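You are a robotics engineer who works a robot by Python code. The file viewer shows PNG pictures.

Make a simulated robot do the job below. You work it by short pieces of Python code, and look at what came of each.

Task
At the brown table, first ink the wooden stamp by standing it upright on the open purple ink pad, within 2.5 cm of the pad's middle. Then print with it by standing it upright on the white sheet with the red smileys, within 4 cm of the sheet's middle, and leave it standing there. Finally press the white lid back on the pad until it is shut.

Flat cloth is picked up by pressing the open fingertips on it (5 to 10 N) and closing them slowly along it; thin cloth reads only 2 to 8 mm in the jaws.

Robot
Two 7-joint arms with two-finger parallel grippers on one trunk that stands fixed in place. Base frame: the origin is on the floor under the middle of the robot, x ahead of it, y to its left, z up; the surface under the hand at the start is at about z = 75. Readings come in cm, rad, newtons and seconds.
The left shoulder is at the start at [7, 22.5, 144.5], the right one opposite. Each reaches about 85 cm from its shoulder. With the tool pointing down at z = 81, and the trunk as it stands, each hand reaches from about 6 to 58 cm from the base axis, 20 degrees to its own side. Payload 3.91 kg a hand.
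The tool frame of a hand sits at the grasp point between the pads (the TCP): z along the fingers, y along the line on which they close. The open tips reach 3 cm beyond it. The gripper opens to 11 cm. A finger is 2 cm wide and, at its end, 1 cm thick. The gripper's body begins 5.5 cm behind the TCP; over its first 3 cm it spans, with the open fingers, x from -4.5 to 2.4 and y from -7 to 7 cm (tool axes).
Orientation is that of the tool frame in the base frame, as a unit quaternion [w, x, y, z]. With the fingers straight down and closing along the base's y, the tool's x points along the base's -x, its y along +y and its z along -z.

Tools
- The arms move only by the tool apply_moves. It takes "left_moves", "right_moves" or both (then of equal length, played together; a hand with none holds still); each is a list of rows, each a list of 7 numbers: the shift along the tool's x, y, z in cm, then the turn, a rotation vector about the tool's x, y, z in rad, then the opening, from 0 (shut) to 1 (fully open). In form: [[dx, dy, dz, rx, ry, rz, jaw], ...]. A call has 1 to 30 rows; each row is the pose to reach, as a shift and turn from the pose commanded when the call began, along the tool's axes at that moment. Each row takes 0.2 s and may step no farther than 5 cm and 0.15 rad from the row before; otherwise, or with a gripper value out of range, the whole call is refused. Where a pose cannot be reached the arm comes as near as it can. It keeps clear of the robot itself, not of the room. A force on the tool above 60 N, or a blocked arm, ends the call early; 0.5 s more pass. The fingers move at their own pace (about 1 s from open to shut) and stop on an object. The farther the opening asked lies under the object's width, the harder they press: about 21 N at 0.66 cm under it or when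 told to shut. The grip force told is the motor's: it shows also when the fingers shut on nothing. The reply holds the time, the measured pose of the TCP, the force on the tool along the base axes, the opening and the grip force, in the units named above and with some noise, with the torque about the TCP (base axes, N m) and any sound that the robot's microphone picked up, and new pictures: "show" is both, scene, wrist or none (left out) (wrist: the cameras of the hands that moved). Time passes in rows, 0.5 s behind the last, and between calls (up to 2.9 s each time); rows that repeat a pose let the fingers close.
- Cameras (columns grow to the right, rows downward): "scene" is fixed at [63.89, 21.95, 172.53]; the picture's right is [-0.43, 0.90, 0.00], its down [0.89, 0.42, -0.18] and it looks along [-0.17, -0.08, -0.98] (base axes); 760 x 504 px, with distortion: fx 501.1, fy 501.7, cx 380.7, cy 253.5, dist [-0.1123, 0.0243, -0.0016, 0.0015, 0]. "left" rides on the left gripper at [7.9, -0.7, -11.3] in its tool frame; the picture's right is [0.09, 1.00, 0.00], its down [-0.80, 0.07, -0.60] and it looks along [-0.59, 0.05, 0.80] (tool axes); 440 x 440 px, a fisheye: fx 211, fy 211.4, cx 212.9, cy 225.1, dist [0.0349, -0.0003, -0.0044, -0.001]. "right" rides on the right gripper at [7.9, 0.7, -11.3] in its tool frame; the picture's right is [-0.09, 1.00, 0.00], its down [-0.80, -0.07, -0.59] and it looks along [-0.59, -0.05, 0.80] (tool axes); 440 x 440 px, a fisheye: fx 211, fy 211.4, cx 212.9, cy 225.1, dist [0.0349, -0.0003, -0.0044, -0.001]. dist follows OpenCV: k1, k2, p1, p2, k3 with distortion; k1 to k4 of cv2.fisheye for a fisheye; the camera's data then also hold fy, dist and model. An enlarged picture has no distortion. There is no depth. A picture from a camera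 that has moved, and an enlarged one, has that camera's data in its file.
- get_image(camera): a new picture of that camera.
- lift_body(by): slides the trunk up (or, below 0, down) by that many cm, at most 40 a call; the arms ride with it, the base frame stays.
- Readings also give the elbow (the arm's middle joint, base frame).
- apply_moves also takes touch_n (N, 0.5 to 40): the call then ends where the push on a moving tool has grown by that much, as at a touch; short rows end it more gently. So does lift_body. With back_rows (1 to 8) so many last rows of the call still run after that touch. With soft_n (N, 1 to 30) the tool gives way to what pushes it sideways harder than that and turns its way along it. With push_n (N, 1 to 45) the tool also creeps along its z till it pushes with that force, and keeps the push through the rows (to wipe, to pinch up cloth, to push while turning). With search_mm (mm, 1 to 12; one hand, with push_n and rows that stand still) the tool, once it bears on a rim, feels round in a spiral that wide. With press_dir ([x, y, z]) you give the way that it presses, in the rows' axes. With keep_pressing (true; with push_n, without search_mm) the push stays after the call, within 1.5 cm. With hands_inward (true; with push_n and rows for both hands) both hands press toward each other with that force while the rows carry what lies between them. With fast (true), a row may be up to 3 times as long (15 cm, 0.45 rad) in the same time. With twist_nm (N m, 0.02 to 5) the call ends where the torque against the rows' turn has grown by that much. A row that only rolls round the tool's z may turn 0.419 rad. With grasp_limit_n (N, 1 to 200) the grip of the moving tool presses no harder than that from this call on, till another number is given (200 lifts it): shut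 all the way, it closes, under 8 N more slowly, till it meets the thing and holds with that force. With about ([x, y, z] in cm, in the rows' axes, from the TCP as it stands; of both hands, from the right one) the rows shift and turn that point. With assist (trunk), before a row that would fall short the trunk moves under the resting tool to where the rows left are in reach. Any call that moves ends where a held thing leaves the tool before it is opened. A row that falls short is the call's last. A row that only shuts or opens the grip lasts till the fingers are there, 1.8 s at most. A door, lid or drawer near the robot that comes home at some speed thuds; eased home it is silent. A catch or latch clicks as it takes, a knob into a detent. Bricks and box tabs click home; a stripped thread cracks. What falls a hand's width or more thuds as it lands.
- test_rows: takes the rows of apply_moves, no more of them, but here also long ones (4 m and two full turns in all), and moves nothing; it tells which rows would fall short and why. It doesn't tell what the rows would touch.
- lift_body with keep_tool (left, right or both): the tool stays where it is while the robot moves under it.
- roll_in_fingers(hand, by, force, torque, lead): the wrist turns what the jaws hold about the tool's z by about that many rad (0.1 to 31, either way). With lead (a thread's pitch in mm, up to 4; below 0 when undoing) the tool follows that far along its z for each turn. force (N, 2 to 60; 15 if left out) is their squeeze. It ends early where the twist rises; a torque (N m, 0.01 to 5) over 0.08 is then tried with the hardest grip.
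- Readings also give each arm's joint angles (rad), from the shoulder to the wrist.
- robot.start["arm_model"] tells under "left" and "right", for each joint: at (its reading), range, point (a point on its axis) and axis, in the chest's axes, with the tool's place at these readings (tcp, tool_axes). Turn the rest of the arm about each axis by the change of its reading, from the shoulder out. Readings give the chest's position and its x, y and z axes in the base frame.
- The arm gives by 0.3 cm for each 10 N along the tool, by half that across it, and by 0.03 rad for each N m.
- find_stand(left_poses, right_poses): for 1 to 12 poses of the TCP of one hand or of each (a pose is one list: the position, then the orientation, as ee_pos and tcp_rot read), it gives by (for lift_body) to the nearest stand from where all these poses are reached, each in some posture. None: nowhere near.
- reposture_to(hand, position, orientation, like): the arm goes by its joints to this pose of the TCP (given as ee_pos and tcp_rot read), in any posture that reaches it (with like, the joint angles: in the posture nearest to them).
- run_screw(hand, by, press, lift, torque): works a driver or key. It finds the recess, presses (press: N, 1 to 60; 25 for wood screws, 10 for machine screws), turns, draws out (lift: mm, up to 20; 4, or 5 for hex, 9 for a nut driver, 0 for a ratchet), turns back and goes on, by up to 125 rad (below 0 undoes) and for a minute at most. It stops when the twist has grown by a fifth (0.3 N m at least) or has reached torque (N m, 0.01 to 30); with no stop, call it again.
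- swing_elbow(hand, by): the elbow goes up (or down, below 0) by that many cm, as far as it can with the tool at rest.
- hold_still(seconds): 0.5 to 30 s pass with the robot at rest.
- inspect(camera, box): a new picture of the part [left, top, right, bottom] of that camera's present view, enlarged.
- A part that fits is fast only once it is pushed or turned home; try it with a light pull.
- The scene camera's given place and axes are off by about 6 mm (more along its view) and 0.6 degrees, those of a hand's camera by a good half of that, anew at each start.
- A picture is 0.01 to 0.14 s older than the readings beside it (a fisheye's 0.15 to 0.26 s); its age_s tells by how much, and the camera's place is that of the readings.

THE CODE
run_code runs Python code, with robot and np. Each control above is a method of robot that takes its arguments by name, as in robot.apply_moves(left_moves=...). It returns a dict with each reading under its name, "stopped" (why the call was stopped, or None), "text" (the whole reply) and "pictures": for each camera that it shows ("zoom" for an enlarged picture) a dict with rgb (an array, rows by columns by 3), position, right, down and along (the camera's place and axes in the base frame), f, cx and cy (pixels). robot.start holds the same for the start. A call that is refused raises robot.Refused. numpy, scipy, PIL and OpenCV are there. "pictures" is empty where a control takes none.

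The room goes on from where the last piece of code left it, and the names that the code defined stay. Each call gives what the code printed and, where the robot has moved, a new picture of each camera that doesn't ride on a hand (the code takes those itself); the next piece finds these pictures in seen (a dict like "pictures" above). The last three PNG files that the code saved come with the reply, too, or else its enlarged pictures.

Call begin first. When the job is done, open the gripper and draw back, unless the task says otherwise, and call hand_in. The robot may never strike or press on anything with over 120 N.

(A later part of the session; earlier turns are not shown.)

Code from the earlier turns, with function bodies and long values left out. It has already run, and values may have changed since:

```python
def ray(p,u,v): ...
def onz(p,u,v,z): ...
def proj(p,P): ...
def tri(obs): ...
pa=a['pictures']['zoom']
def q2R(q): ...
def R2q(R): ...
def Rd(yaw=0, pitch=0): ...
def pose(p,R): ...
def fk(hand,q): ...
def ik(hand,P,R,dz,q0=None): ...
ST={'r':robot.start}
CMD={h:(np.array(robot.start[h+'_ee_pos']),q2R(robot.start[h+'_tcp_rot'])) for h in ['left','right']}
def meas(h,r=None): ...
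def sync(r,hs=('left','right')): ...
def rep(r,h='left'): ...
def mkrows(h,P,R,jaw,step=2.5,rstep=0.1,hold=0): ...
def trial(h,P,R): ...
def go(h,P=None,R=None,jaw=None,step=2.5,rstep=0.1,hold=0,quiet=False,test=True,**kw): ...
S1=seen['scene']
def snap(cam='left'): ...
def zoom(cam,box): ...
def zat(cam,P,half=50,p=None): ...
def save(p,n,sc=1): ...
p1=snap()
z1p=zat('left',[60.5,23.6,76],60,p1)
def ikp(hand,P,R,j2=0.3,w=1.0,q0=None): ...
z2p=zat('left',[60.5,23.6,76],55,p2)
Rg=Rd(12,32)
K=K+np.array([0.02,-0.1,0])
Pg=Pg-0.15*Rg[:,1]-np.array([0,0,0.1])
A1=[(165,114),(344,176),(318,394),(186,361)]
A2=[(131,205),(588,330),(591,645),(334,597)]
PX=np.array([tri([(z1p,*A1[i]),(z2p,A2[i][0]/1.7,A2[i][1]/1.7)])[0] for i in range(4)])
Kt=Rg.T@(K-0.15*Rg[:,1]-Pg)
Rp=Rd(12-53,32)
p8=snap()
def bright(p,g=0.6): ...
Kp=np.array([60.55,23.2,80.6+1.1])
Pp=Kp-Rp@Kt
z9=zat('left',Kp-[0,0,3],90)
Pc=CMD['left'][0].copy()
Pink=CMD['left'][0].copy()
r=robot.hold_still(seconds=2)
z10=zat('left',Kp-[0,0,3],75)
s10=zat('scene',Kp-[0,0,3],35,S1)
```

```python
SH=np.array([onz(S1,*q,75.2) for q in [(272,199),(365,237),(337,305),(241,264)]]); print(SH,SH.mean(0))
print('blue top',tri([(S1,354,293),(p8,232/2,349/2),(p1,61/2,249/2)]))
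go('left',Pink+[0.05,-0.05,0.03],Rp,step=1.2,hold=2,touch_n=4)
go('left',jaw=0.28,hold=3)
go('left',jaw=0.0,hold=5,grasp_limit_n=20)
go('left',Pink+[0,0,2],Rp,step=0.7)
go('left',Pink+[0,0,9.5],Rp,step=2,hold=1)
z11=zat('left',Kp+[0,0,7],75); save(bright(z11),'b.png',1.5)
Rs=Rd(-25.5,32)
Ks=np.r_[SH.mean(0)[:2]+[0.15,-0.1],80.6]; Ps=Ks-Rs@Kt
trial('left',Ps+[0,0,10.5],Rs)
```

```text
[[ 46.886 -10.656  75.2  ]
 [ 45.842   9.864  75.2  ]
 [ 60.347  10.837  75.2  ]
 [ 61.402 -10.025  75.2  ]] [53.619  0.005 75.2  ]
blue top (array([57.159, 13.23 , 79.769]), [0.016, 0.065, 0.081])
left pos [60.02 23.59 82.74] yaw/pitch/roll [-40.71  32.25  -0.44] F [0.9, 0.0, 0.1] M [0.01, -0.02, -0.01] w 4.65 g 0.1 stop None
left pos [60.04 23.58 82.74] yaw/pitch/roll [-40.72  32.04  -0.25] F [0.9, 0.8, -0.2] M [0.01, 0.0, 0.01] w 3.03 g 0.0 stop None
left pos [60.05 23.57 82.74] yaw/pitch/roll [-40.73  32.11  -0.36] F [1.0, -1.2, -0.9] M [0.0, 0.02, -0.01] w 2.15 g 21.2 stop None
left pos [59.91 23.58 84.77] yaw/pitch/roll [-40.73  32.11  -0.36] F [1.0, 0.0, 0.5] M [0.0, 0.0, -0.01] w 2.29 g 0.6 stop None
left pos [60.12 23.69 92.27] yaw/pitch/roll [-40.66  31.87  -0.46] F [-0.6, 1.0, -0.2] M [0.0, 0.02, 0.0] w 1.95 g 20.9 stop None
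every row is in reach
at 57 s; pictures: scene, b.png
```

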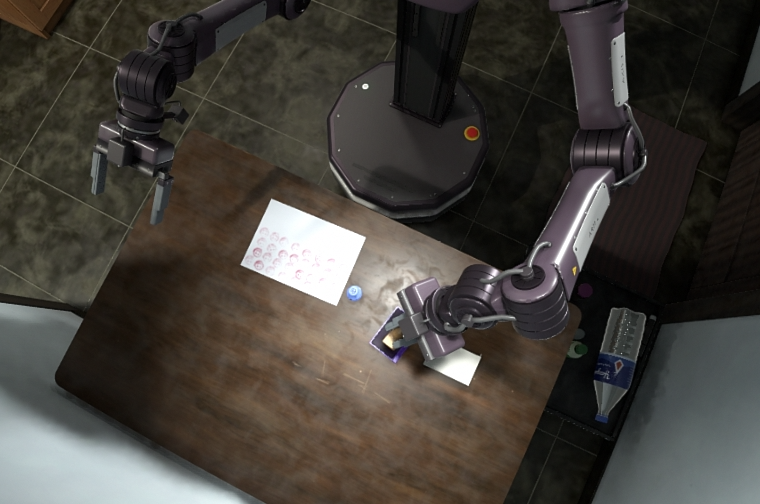

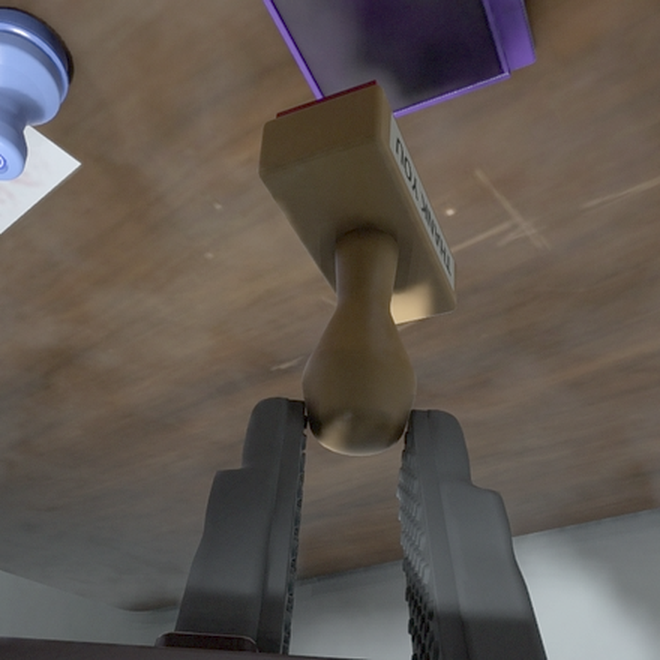

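```python
go('left',Pink+[0,0,3.3],Rp,step=1.0,test=False)
r=go('left',Pink+[0,0,0.3],Rp,step=0.15,touch_n=2,test=False)
z12=zat('left',Kp-[0,0,2.5],75); save(bright(z12),'b.png',1.5)
s12=zat('scene',Kp-[0,0,3],35,S1); save(s12,'c.png')
```

```text
left pos [60.09 23.79 85.99] yaw/pitch/roll [-40.67  31.97  -0.42] F [0.1, -0.4, -0.1] M [-0.01, 0.02, -0.01] w 1.95 g 21.1 stop None
TEXT ["left joints allow a turn about the tool's z of: [4.363, -3.142]", 'stops so far: 1', "stopped in row 10 (left hand): the force on the tool changed by as much as was asked; the commanded pose now lies on the row's line, as far along as the tool got"]
left pos [60.07 23.78 84.64] yaw/pitch/roll [-40.67  31.97  -0.42] F [0.0, -0.6, 0.0] M [-0.02, -0.01, 0.05] w 1.95 g 20.8 stop stopped in row 10 (left hand): the force on the tool changed by as much as was asked; the commanded pose now lies on the row's line, as far along as the tool got
at 61 s; pictures: scene, b.png, c.png
```

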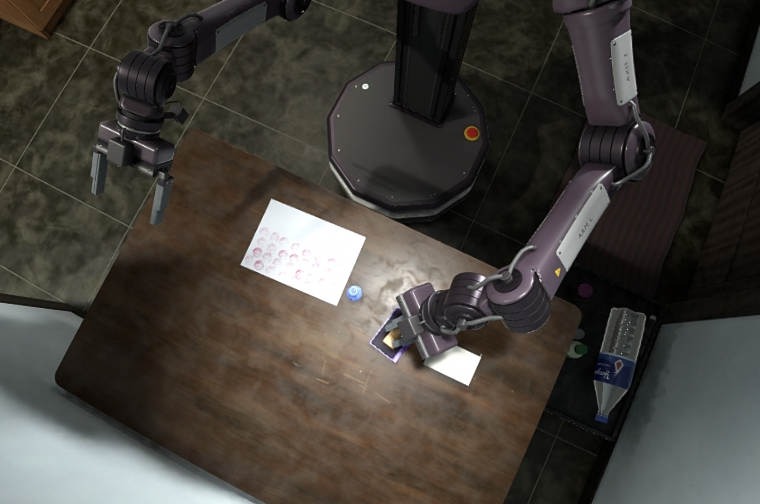

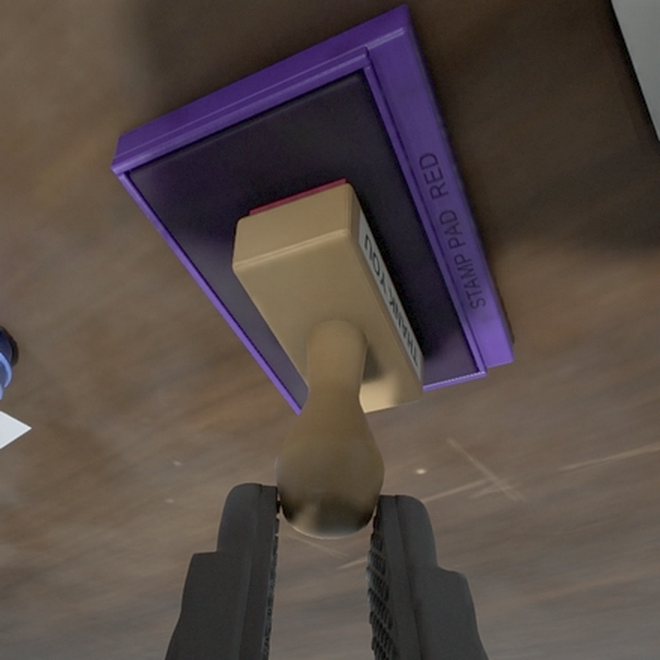

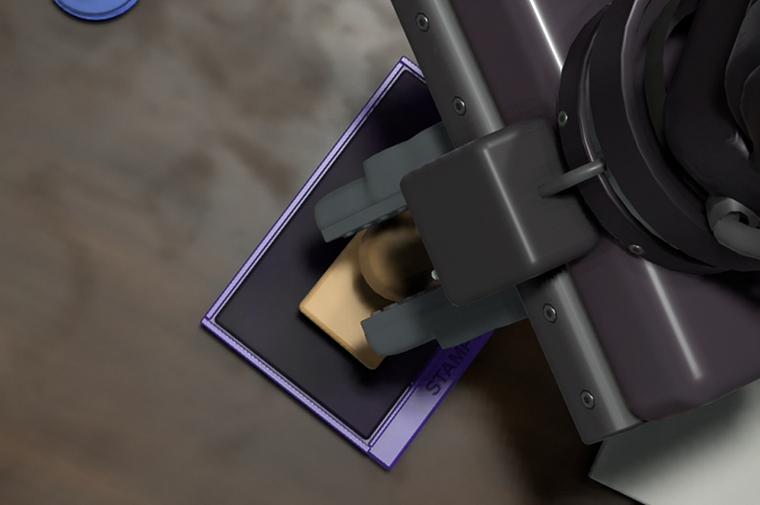

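```python
go('left',jaw=0.27,hold=3)
go('left',jaw=0.42,hold=3)
z13=zat('left',Kp-[0,0,1],60); 
Pi2=Pink+np.array([0.2,0.0,-0.25])
go('left',Pi2,Rp,step=0.6,hold=2,touch_n=3)
z14=zat('left',Kp-[0,0,1],60); save(bright(np.hstack([z13['rgb'],z14['rgb']])),'b.png',1.5)
```

```text
left pos [60.06 23.75 84.65] yaw/pitch/roll [-40.64  32.01  -0.54] F [0.3, -0.4, -0.2] M [-0.02, -0.01, -0.01] w 2.95 g 0.1 stop None
left pos [59.89 23.55 84.73] yaw/pitch/roll [-40.68  32.08  -0.37] F [0.3, 1.2, 0.1] M [-0.01, -0.02, 0.03] w 4.65 g 0.0 stop None
left pos [60.08 23.55 82.43] yaw/pitch/roll [-41.09  32.07   0.12] F [0.3, 0.5, -0.7] M [0.01, 0.01, 0.01] w 4.65 g 0.0 stop None
at 65 s; pictures: scene, b.png
```

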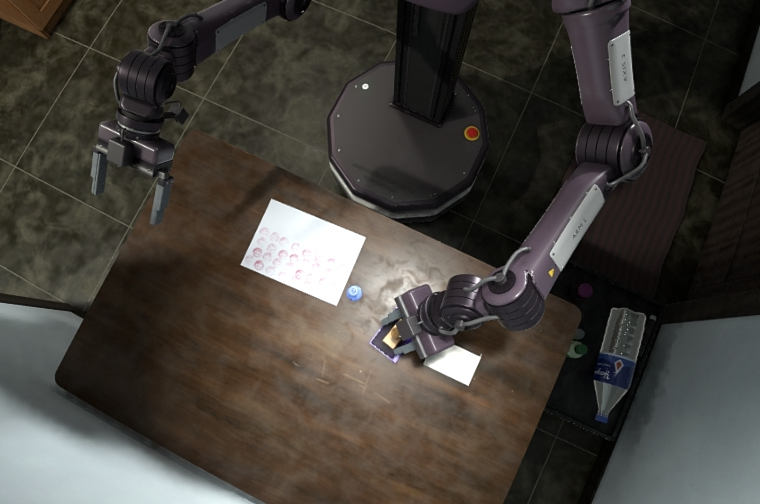

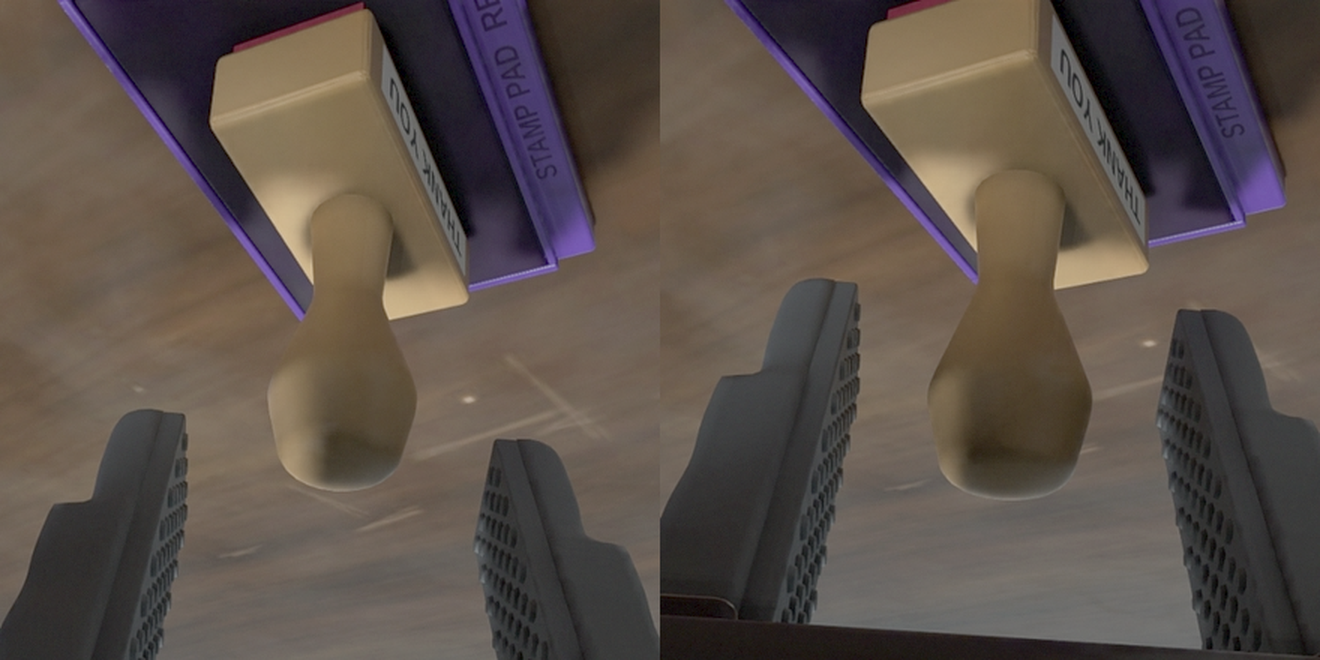

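```python
go('left',jaw=0.28,hold=3)
go('left',jaw=0.0,hold=7,grasp_limit_n=200)
Pi2m=meas('left')[0]
z15=zat('left',Kp-[0,0,1],60)
go('left',Pi2+[0,0,0.8],Rp,step=0.3,hold=3)
r=robot.hold_still(seconds=1.5); ST['r']=r; rep(r)
z16=zat('left',Kp-[0,0,0.2],60); save(bright(np.hstack([z15['rgb'],z16['rgb']])),'b.png',1.5)
```

```text
left pos [60.1  23.55 82.44] yaw/pitch/roll [-40.95  32.22   0.01] F [-0.7, 0.9, -1.3] M [0.01, -0.01, -0.02] w 3.06 g 0.0 stop None
left pos [60.11 23.56 82.44] yaw/pitch/roll [-40.95  32.22   0.01] F [-0.5, 0.6, -0.3] M [0.01, 0.05, 0.04] w 2.17 g 21.6 stop None
left pos [60.16 23.78 83.12] yaw/pitch/roll [-40.95  32.22   0.01] F [-0.1, 0.5, -0.1] M [0.02, -0.06, 0.0] w 2.17 g 21.3 stop None
left pos [60.15 23.76 83.11] yaw/pitch/roll [-40.95  32.22   0.01] F [0.7, 0.2, 0.2] M [0.01, 0.01, -0.01] w 2.17 g 21.0 stop None
at 72 s; pictures: scene, b.png
```

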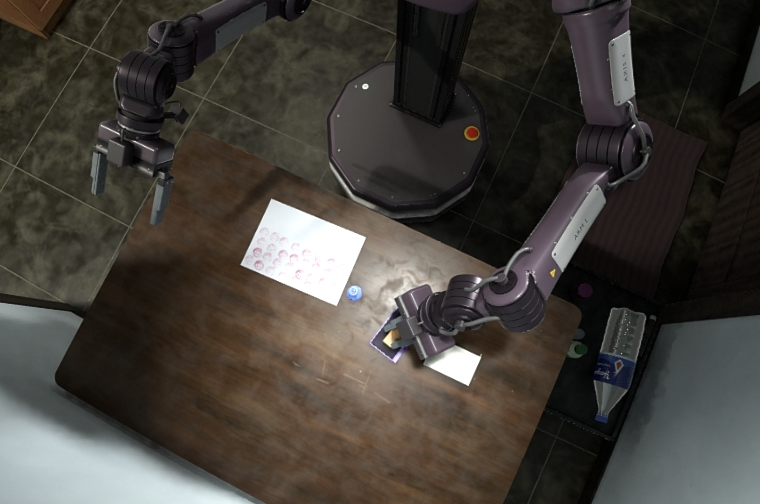

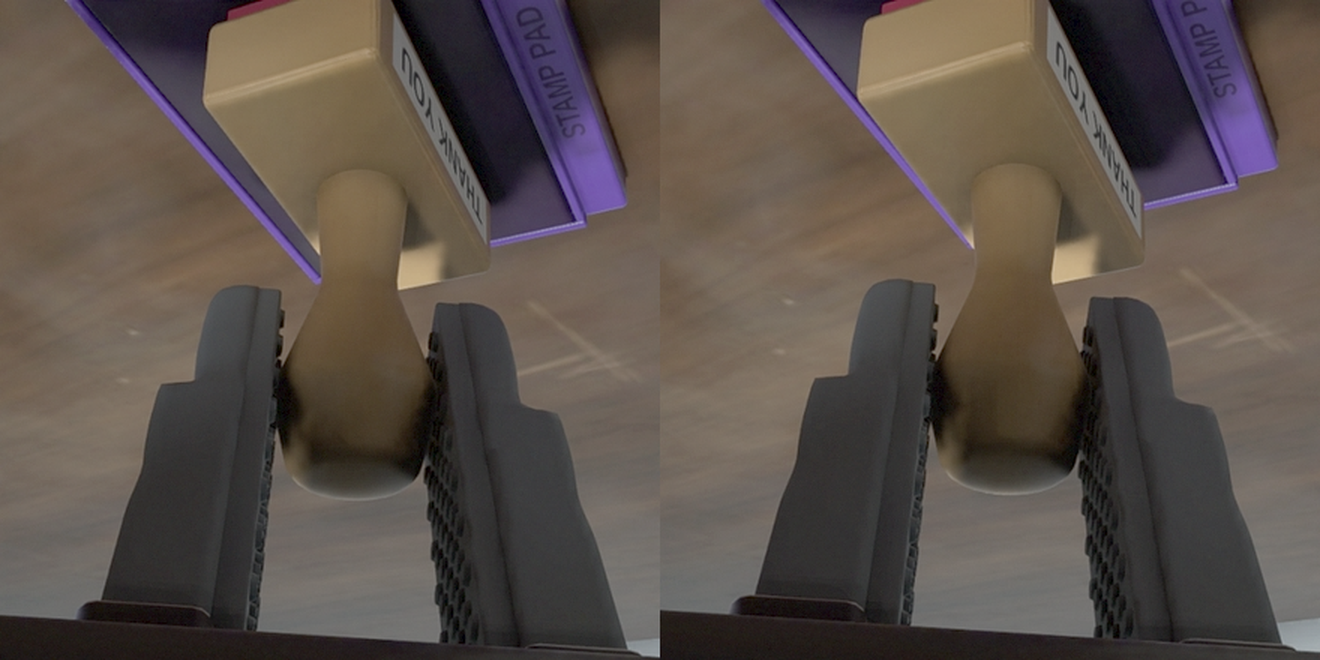

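```python
def chk():
    r=ST['r']; assert r['left_gripper_force']>15 and 2.05<r['left_gripper_width']<2.25 and not r['stopped'], 'grip changed'
go('left',Pi2+[0.5,0,6.5],Rp,step=1.5,hold=1); chk()
go('left',[63,13,89],Rd(-32,32),step=1.8); chk()
Kt2=Rp.T@(np.array([60.68,23.25,81.5])-Pi2); print(Kt,Kt2)
Rs=Rd(-25,32); Ps=Ks-Rs@Kt2; print(Ps)
go('left',[59,4,89],Rs,step=1.8); chk()
go('left',Ps+[0,0,3],Rs,step=1.5,hold=2); chk()
print(ST['r']['left_joint angles'],ST['r']['left_elbow'])
p17=snap(); save(p17,'a.png',2)
```

```text
left pos [60.58 23.62 88.76] yaw/pitch/roll [-41.02  32.15  -0.12] F [-0.5, 0.2, -0.5] M [-0.04, 0.01, -0.02] w 2.17 g 21.5 stop None
left pos [62.88 12.82 89.09] yaw/pitch/roll [-32.78  32.06   0.49] F [-0.3, -0.6, -0.5] M [0.0, 0.02, -0.01] w 2.17 g 21.0 stop None
[-0.053 -0.     1.215] [-0.072 -0.008  1.024]
[53.226  0.167 81.43 ]
left pos [58.66  3.98 88.94] yaw/pitch/roll [-25.27  31.87   0.13] F [0.3, 0.5, -0.6] M [0.04, 0.03, -0.02] w 2.17 g 20.8 stop None
left pos [52.82  0.22 84.39] yaw/pitch/roll [-25.27  31.87   0.13] F [0.1, -0.8, -0.2] M [0.0, 0.0, 0.02] w 2.17 g 21.4 stop None
[0.585, 0.346, -0.824, 1.662, -0.988, -1.051, 1.447] [23.82, 31.19, 98.23]
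at 79 s; pictures: scene, a.png
```

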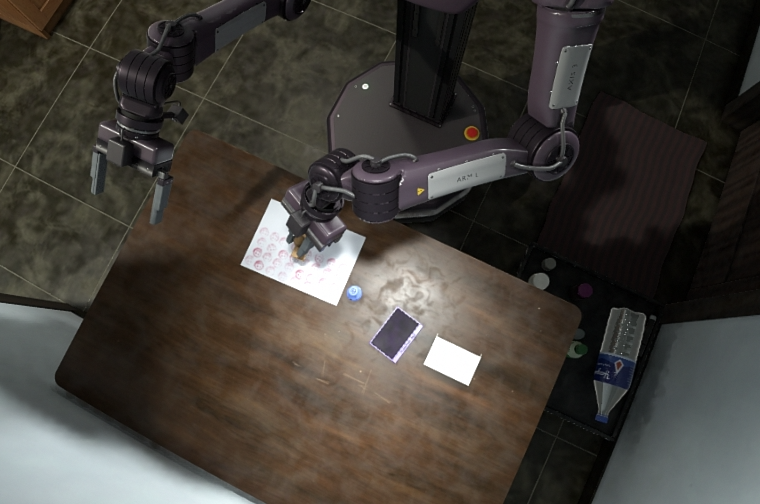

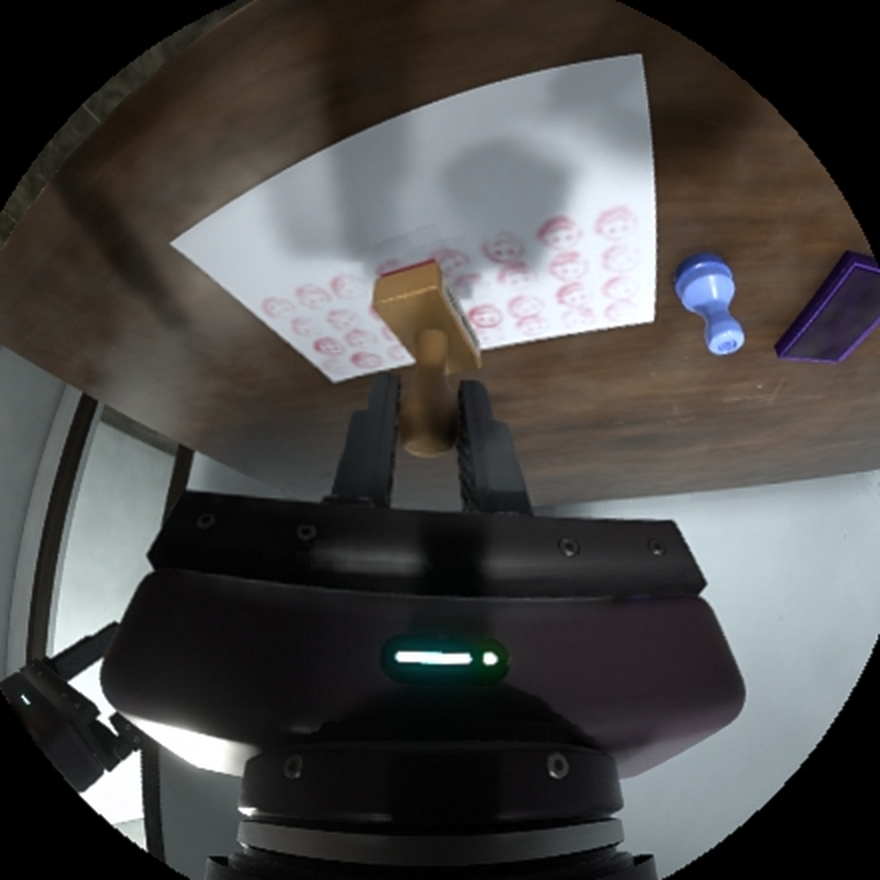

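```python
print('sheet by hand cam',np.mean([onz(p17,u/2,v/2,75.25) for u,v in [(170,243),(641,54),(654,321),(333,382)]],0))
go('left',Ps+[0,0,1.0],Rs,step=1,hold=1); chk()
r=go('left',Ps-[0,0,0.8],Rs,step=0.15,touch_n=3)
assert r['stopped']
Pc=CMD['left'][0].copy(); Pc[:2]=Ps[:2]
go('left',Pc-[0,0,0.25],Rs,step=0.1,hold=5)
go('left',Pc,Rs,step=0.1,hold=2)
go('left',jaw=0.27,hold=3)
go('left',jaw=0.5,hold=3)
go('left',Pc-6*Rs[:,2],Rs,step=1.2,hold=1)
z18=zat('left',Ks-[0,0,3],75); save(z18,'b.png',1.5)
```

```text
sheet by hand cam [54.037 -0.508 75.25 ]
left pos [53.08  0.24 82.47] yaw/pitch/roll [-25.25  31.84   0.12] F [-0.4, 0.5, -0.6] M [0.02, -0.01, 0.0] w 2.17 g 21.1 stop None
TEXT ["left joints allow a turn about the tool's z of: [5.585, -2.967]", 'stops so far: 1', "stopped in row 9 (left hand): the force on the tool changed by as much as was asked; the commanded pose now lies on the row's line, as far along as the tool got"]
left pos [52.96  0.15 81.37] yaw/pitch/roll [-25.27  31.87   0.13] F [-0.6, -0.6, 0.1] M [-0.02, 0.02, 0.01] w 2.17 g 20.7 stop stopped in row 9 (left hand): the force on the tool changed by as much as was asked; the commanded pose now lies on the row's line, as far along as the tool got
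left pos [53.28  0.06 81.42] yaw/pitch/roll [-25.24  31.89  -0.  ] F [-2.1, -0.7, 3.7] M [-0.01, 0.04, 0.0] w 2.17 g 21.2 stop None
left pos [53.33  0.09 81.42] yaw/pitch/roll [-25.16  31.98   0.12] F [-0.6, -0.4, 2.0] M [-0.02, -0.01, 0.0] w 2.17 g 21.1 stop None
left pos [53.28  0.25 81.33] yaw/pitch/roll [-24.94  32.27  -0.24] F [-0.9, 0.5, -0.3] M [-0.02, -0.03, 0.0] w 2.96 g 0.0 stop None
left pos [53.24  0.26 81.36] yaw/pitch/roll [-25.05  32.16  -0.23] F [0.8, -0.7, -0.5] M [0.0, -0.01, 0.02] w 5.48 g 0.1 stop None
left pos [50.46  1.43 86.48] yaw/pitch/roll [-25.05  32.16  -0.23] F [-0.6, 0.2, -0.6] M [0.02, 0.0, 0.01] w 5.48 g 0.0 stop None
at 90 s; pictures: scene, b.png
```

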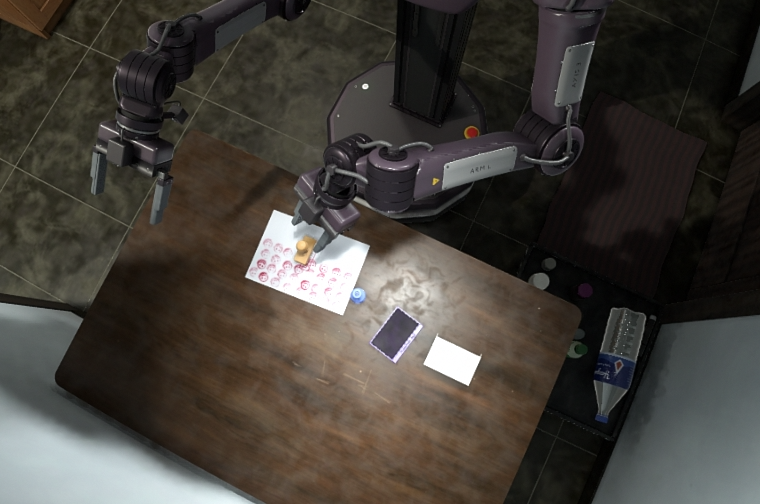

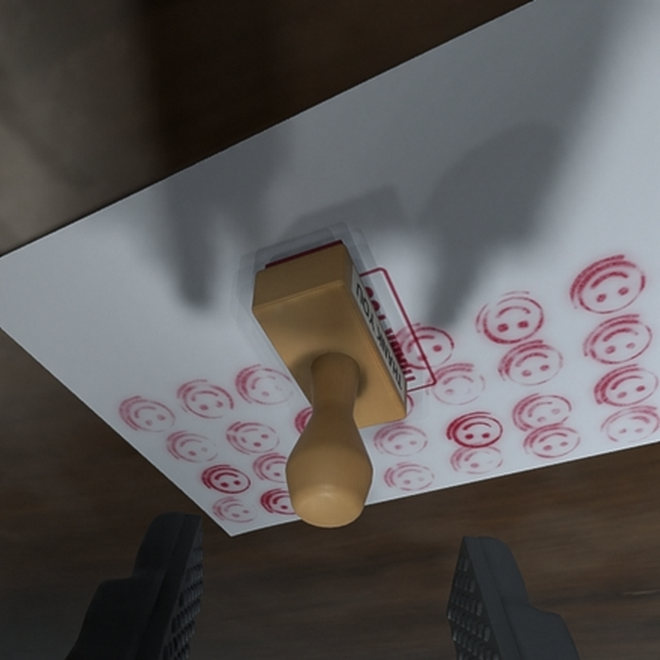

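```python
go('left',[52,8,93],Rd(-15,25),step=2)
go('left',[58,30,92],Rd(0,15),step=2.5,hold=1)
print(ST['r']['left_joint angles'],ST['r']['left_elbow'])
s19=zoom('scene',[230,195,390,325]); save(s19,'b.png',1.5)
p19=snap(); save(p19,'a.png',2)
```

```text
left pos [52.07  8.04 93.04] yaw/pitch/roll [-15.05  25.16  -0.05] F [-1.0, 0.6, -0.2] M [0.0, -0.02, 0.01] w 5.48 g 0.0 stop None
left pos [58.09 29.86 92.01] yaw/pitch/roll [ 0.24 15.17 -0.03] F [-0.1, -0.4, -0.5] M [-0.01, -0.02, 0.01] w 5.48 g 0.1 stop None
[1.415, 0.92, -1.459, 1.497, -1.319, -0.237, 2.107] [26.42, 45.05, 118.54]
at 94 s; pictures: scene, b.png, a.png
```

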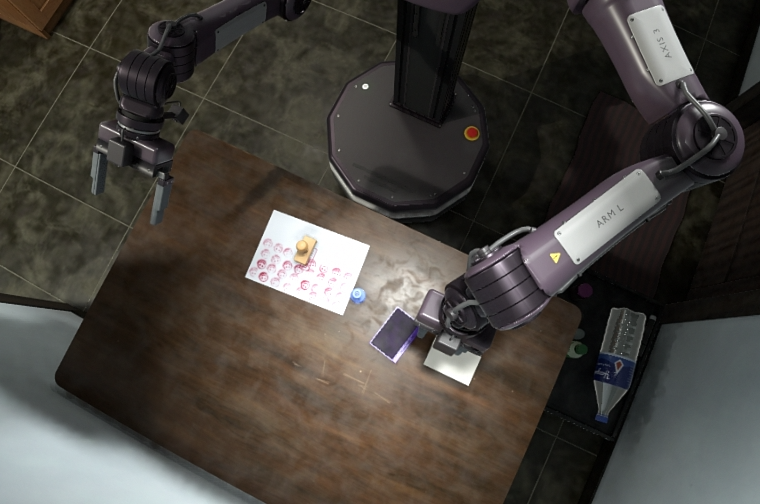

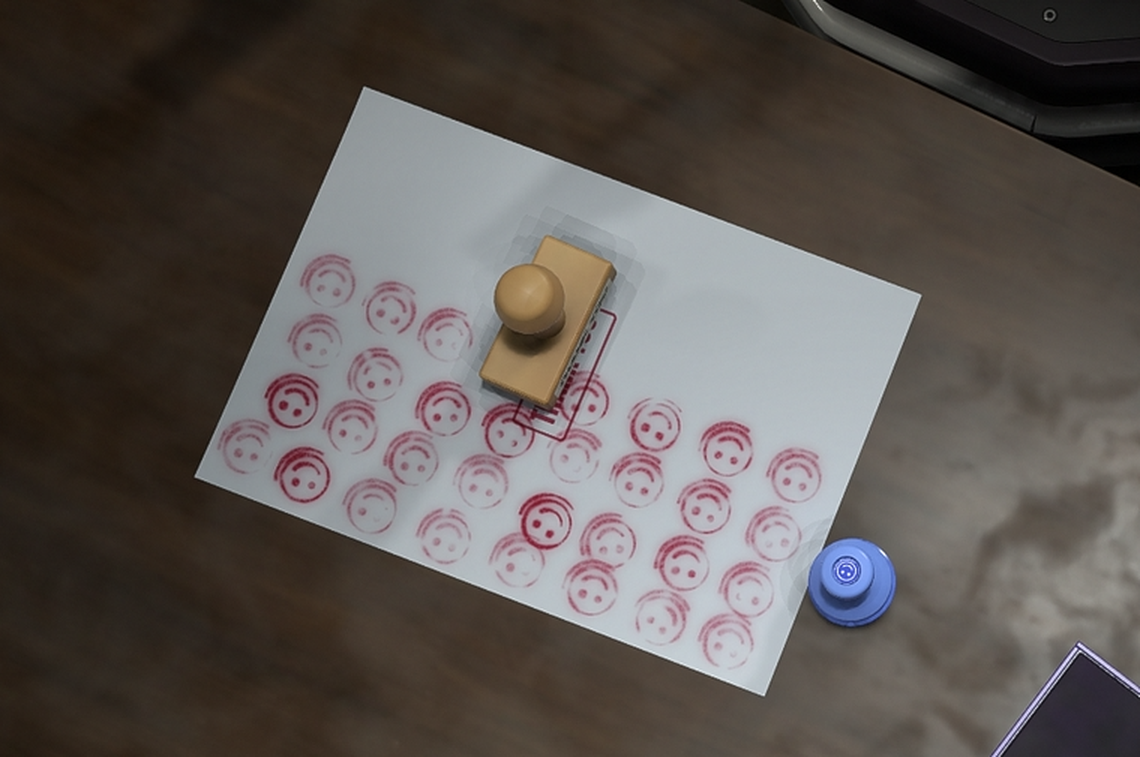

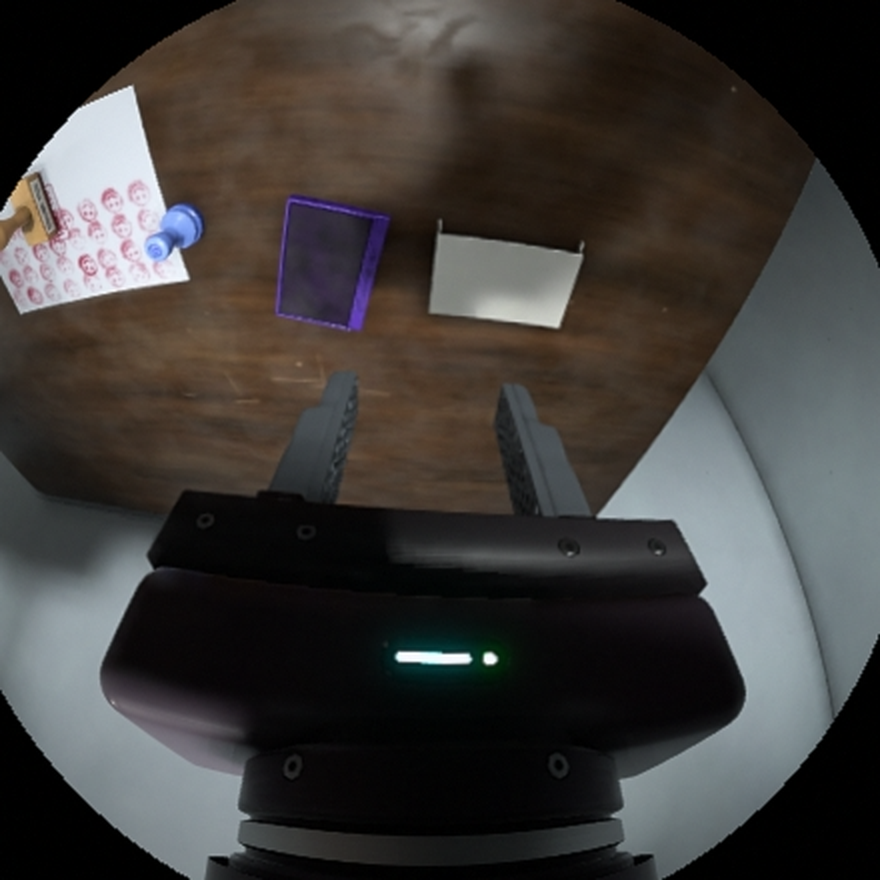

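```python
SH2=np.array([onz(s19,u/1.5,v/1.5,75.25) for u,v in [(363,87),(921,295),(765,696),(195,476)]]); print(SH2,SH2.mean(0),'was',SH.mean(0))
stc=np.mean([onz(s19,u/1.5,v/1.5,77.3) for u,v in [(546,237),(612,263),(547,403),(480,376)]],0); print('stamp',stc,np.linalg.norm((stc-SH2.mean(0))[:2]), onz(s19,528/1.5,297/1.5,81.3))
print('blue',onz(s19,846/1.5,571/1.5,79.8),onz(S1,354,293,79.8))
r=robot.hold_still(seconds=4); ST['r']=r
s20=zoom('scene',[230,195,390,325]); 
d=np.abs(s20['rgb'].astype(int)-s19['rgb'].astype(int)).sum(2); print((d>80).sum())
save(s20,'b.png',1.5)
```

```text
[[48.745 -9.267 75.25 ]
 [47.019 11.528 75.25 ]
 [61.642 12.772 75.25 ]
 [63.332 -8.036 75.25 ]] [55.185  1.749 75.25 ] was [53.619  0.005 75.2  ]
stamp [53.566  0.735 77.3  ] 1.910304807874117 [53.599  0.755 81.3  ]
blue [57.029 13.78  79.8  ] [57.146 13.226 79.8  ]
0
at 98 s; pictures: scene, b.png
```

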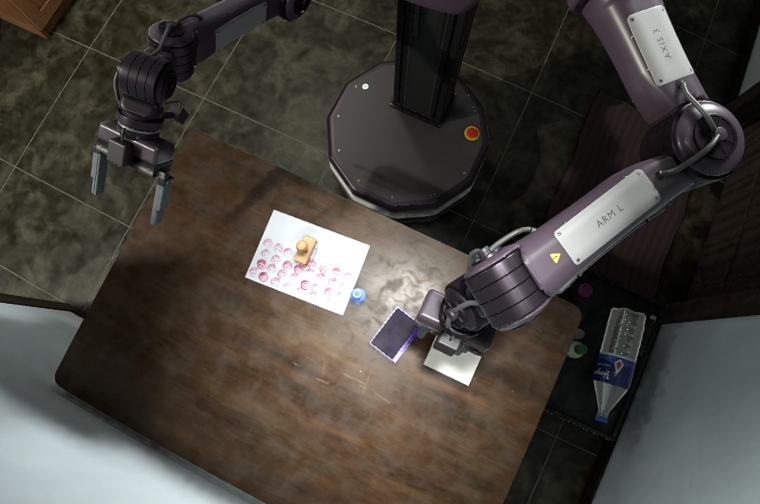

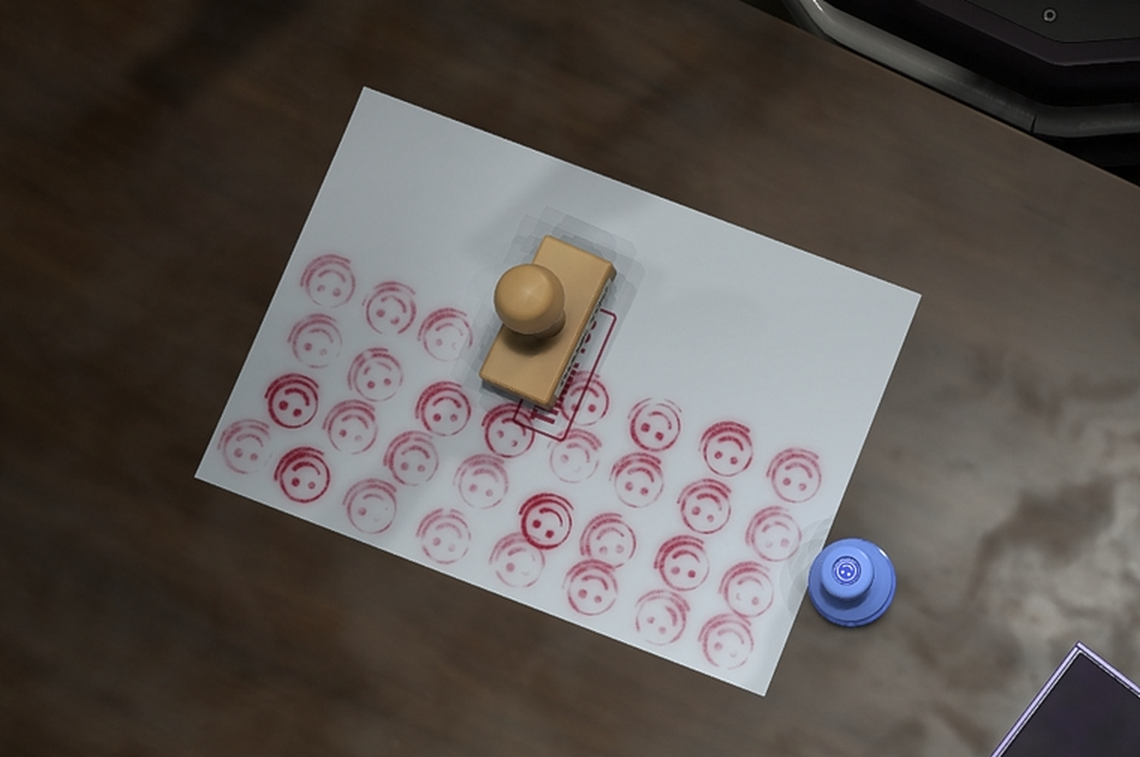

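```python
go('left',[60,33,93],Rd(0,18),jaw=1.0)
for j2 in [0.12,0.2]:
  for P,R in [([60,35,93],Rd(0,18)),([60.7,35,78.3],Rd(0)),([60.7,35,84],Rd(0)),([60.6,23.2,78.5],Rd(-102)),([60.6,23.2,84],Rd(-102))]:
    print(j2,P,*ikp('left',np.array(P,float),R,j2,q0=[0.55,0.15,0.0,1.2,-0.1,-1.6,0]))
q,e,el=ikp('left',np.array([60,35,93.]),Rd(0,18),0.15,q0=[0.55,0.15,0.0,1.2,-0.1,-1.6,0])
r=robot.reposture_to(hand='left',position=[60,35,93],orientation=R2q(Rd(0,18)),like=[float(x) for x in q]); sync(r,['left']); rep(r); print(r['left_elbow'],r['left_joint angles'],r['chest position'])
```

```text
left pos [60.14 33.07 92.95] yaw/pitch/roll [ 0.12 18.06 -0.02] F [-0.2, 0.1, 0.5] M [0.0, 0.0, 0.0] w 10.99 g 0.0 stop None
0.12 [60, 35, 93] [ 0.502  0.114  0.161  1.555  0.402 -1.779 -0.574] 2.6373803099527184e-05 [23.242 26.213 95.753]
0.12 [60.7, 35, 78.3] [ 0.603  0.129  0.18   1.001  0.057 -1.62  -0.278] 1.7927436157058647e-05 [25.632 26.679 97.544]
0.12 [60.7, 35, 84] [ 0.625  0.127  0.248  1.127 -0.224 -1.771 -0.055] 1.552099868999433e-05 [26.123 26.76  97.959]
0.12 [60.6, 23.2, 78.5] [ 0.745  0.118  0.06   0.797 -1.2   -1.521 -0.705] 1.1197169338240117e-05 [ 28.821  26.125 100.381]
0.12 [60.6, 23.2, 84] [ 0.625  0.05  -0.194  1.149  0.687 -1.817 -2.323] 0.00019557879587714288 [26.315 23.6   97.743]
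0.2 [60, 35, 93] [ 0.544  0.19   0.012  1.492  0.858 -1.814 -0.899] 4.5337586839572335e-05 [24.128 28.178 96.73 ]
0.2 [60.7, 35, 78.3] [ 0.657  0.192  0.258  0.898 -0.686 -1.586  0.366] 1.9539244766422334e-05 [26.633 28.715 98.858]
0.2 [60.7, 35, 84] [ 0.654  0.159  0.025  1.075  0.582 -1.774 -0.691] 9.558606703047915e-05 [26.774 27.285 98.625]
0.2 [60.6, 23.2, 78.5] [ 0.841  0.197 -0.15   0.683 -1.362 -1.321 -0.471] 1.3606594583739027e-05 [ 30.445  28.045 102.743]
0.2 [60.6, 23.2, 84] [ 0.658  0.057 -0.246  1.1    0.87  -1.827 -2.472] 0.00044885843142321595 [27.034 23.687 98.366]
left pos [59.95 35.   92.98] yaw/pitch/roll [ 0.34 17.83  0.06] F [-0.1, 0.0, -0.4] M [-0.01, -0.01, -0.01] w 10.99 g 0.1 stop None
[23.19, 26.44, 96.18] [0.496, 0.129, 0.126, 1.557, 0.515, -1.78, -0.651] [0.38, 0.08, 121.4]
at 103 s; pictures: scene
```

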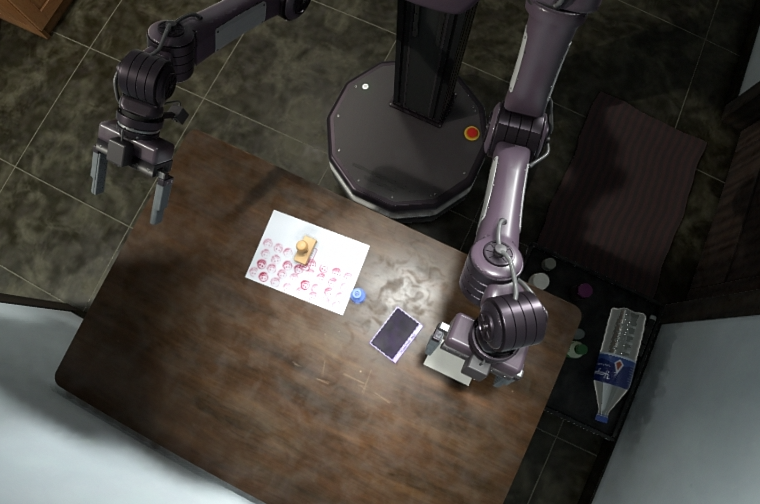

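```python
r=robot.lift_body(by=4,keep_tool='left'); sync(r)
go('left',[60.7,35,86],Rd(0,5))
go('left',[60.7,35,81],Rd(0,0),step=1.5,hold=3)
print(ST['r']['left_joint angles'])
pL=snap(); mL=meas('left')
zL=zat('left',[60.5,35,76.2],75,pL); save(bright(zL,0.7),'b.png',2)
save(pL,'a.png',2)
```

```text
left pos [60.72 35.24 85.97] yaw/pitch/roll [-0.22  5.16 -0.1 ] F [0.8, 0.3, 0.0] M [0.0, -0.02, 0.01] w 10.99 g 0.0 stop None
left pos [60.74 35.24 80.92] yaw/pitch/roll [-0.23 -0.    0.  ] F [0.5, -0.4, 1.0] M [0.01, 0.04, 0.01] w 10.99 g 0.0 stop None
[0.634, 0.099, 0.147, 0.92, 0.459, -1.555, -0.639]
at 107 s; pictures: scene, b.png, a.png
```

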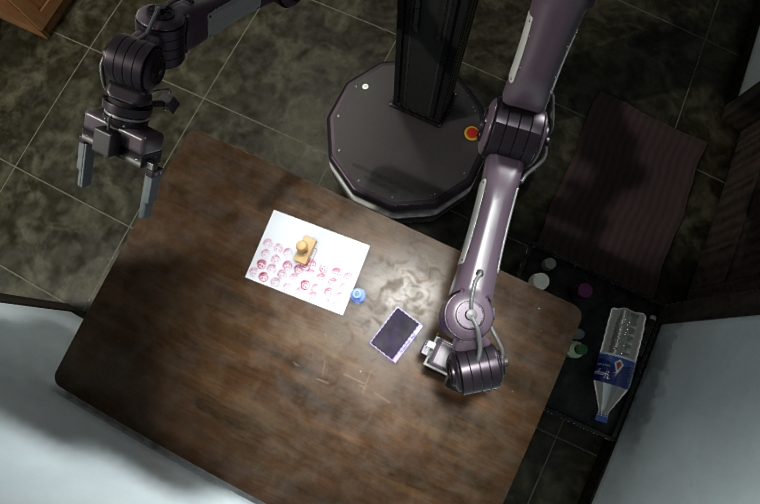

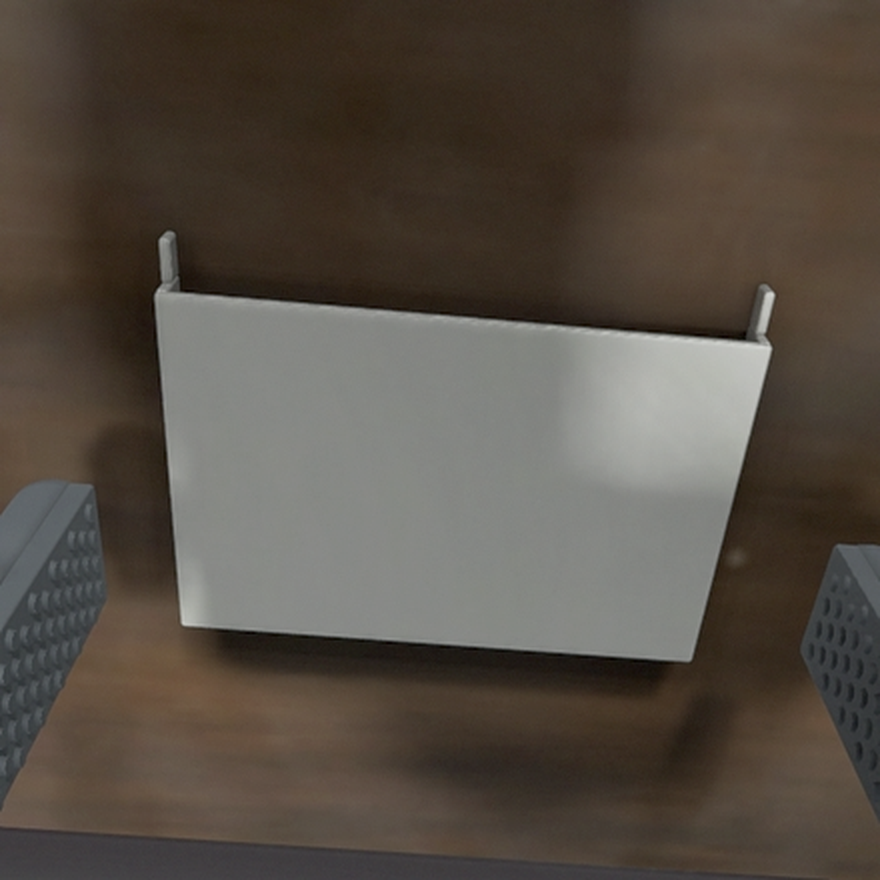

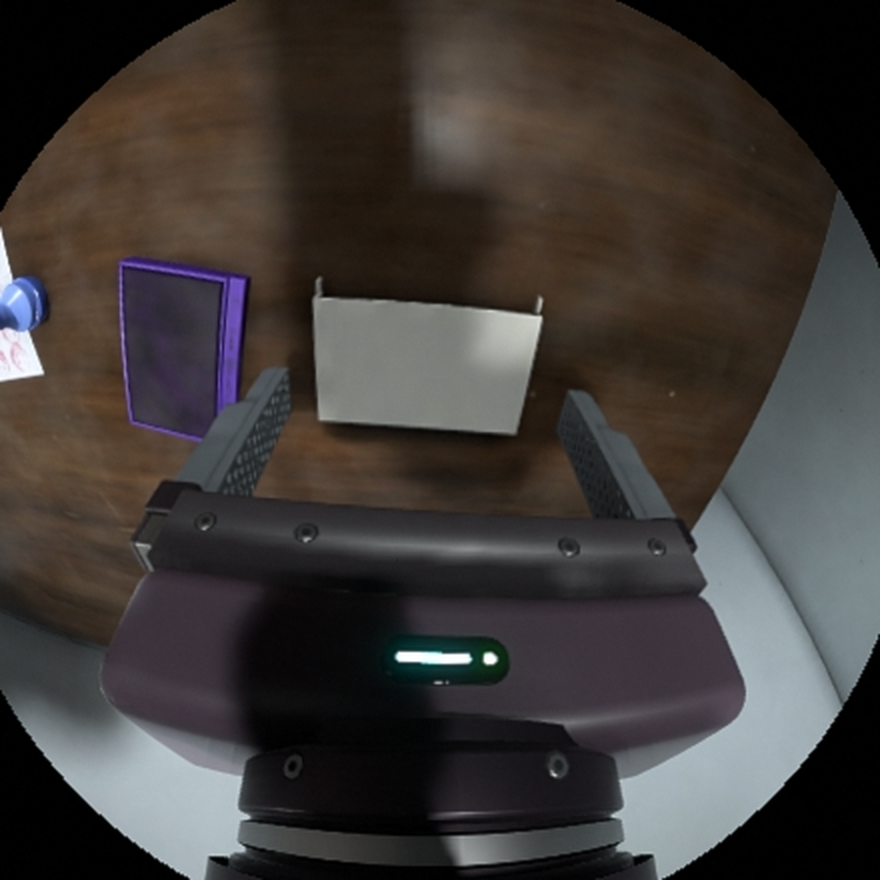

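```python
zLa=zat('left',[58,30.4,76],25,pL); zLb=zat('left',[58,39.6,76],25,pL)
save(bright(np.hstack([zLa['rgb'],zLb['rgb']]),0.7),'a.png',1.5)
go('left',[60.7,33,84],Rd(-10,0))
RP=Rd(-102.2,0)
go('left',[60.6,23.3,84],RP)
go('left',[60.6,23.2,81.2],RP,step=1.2,hold=3)
print(ST['r']['left_joint angles'],ST['r']['left_elbow'])
pP=snap(); mP=meas('left')
zP=zat('left',[60.6,23.3,76.2],75,pP); save(bright(zP,0.6),'b.png',2)
zPa=zat('left',[56.9,26.9,76],25,pP); zPb=zat('left',[65.4,25.1,76],25,pP)
save(bright(np.hstack([zPa['rgb'],zPb['rgb']]),0.6),'c.png',1.5)
```

```text
left pos [60.75 33.08 83.85] yaw/pitch/roll [-10.21  -0.11  -0.01] F [-0.3, 0.1, 0.2] M [0.0, -0.01, 0.0] w 10.99 g 0.1 stop None
left pos [60.53 23.46 84.  ] yaw/pitch/roll [-102.5     0.09   -0.07] F [-0.5, -0.3, 0.8] M [0.01, -0.03, 0.01] w 10.99 g 0.2 stop None
left pos [60.41 23.4  81.25] yaw/pitch/roll [-102.5     0.09   -0.07] F [0.1, 0.3, 0.4] M [-0.02, -0.02, 0.0] w 10.99 g 0.1 stop None
[0.55, 0.023, 0.07, 1.066, -0.326, -1.614, -1.534] [24.39, 23.08, 100.87]
at 114 s; pictures: scene, a.png, b.png, c.png
```

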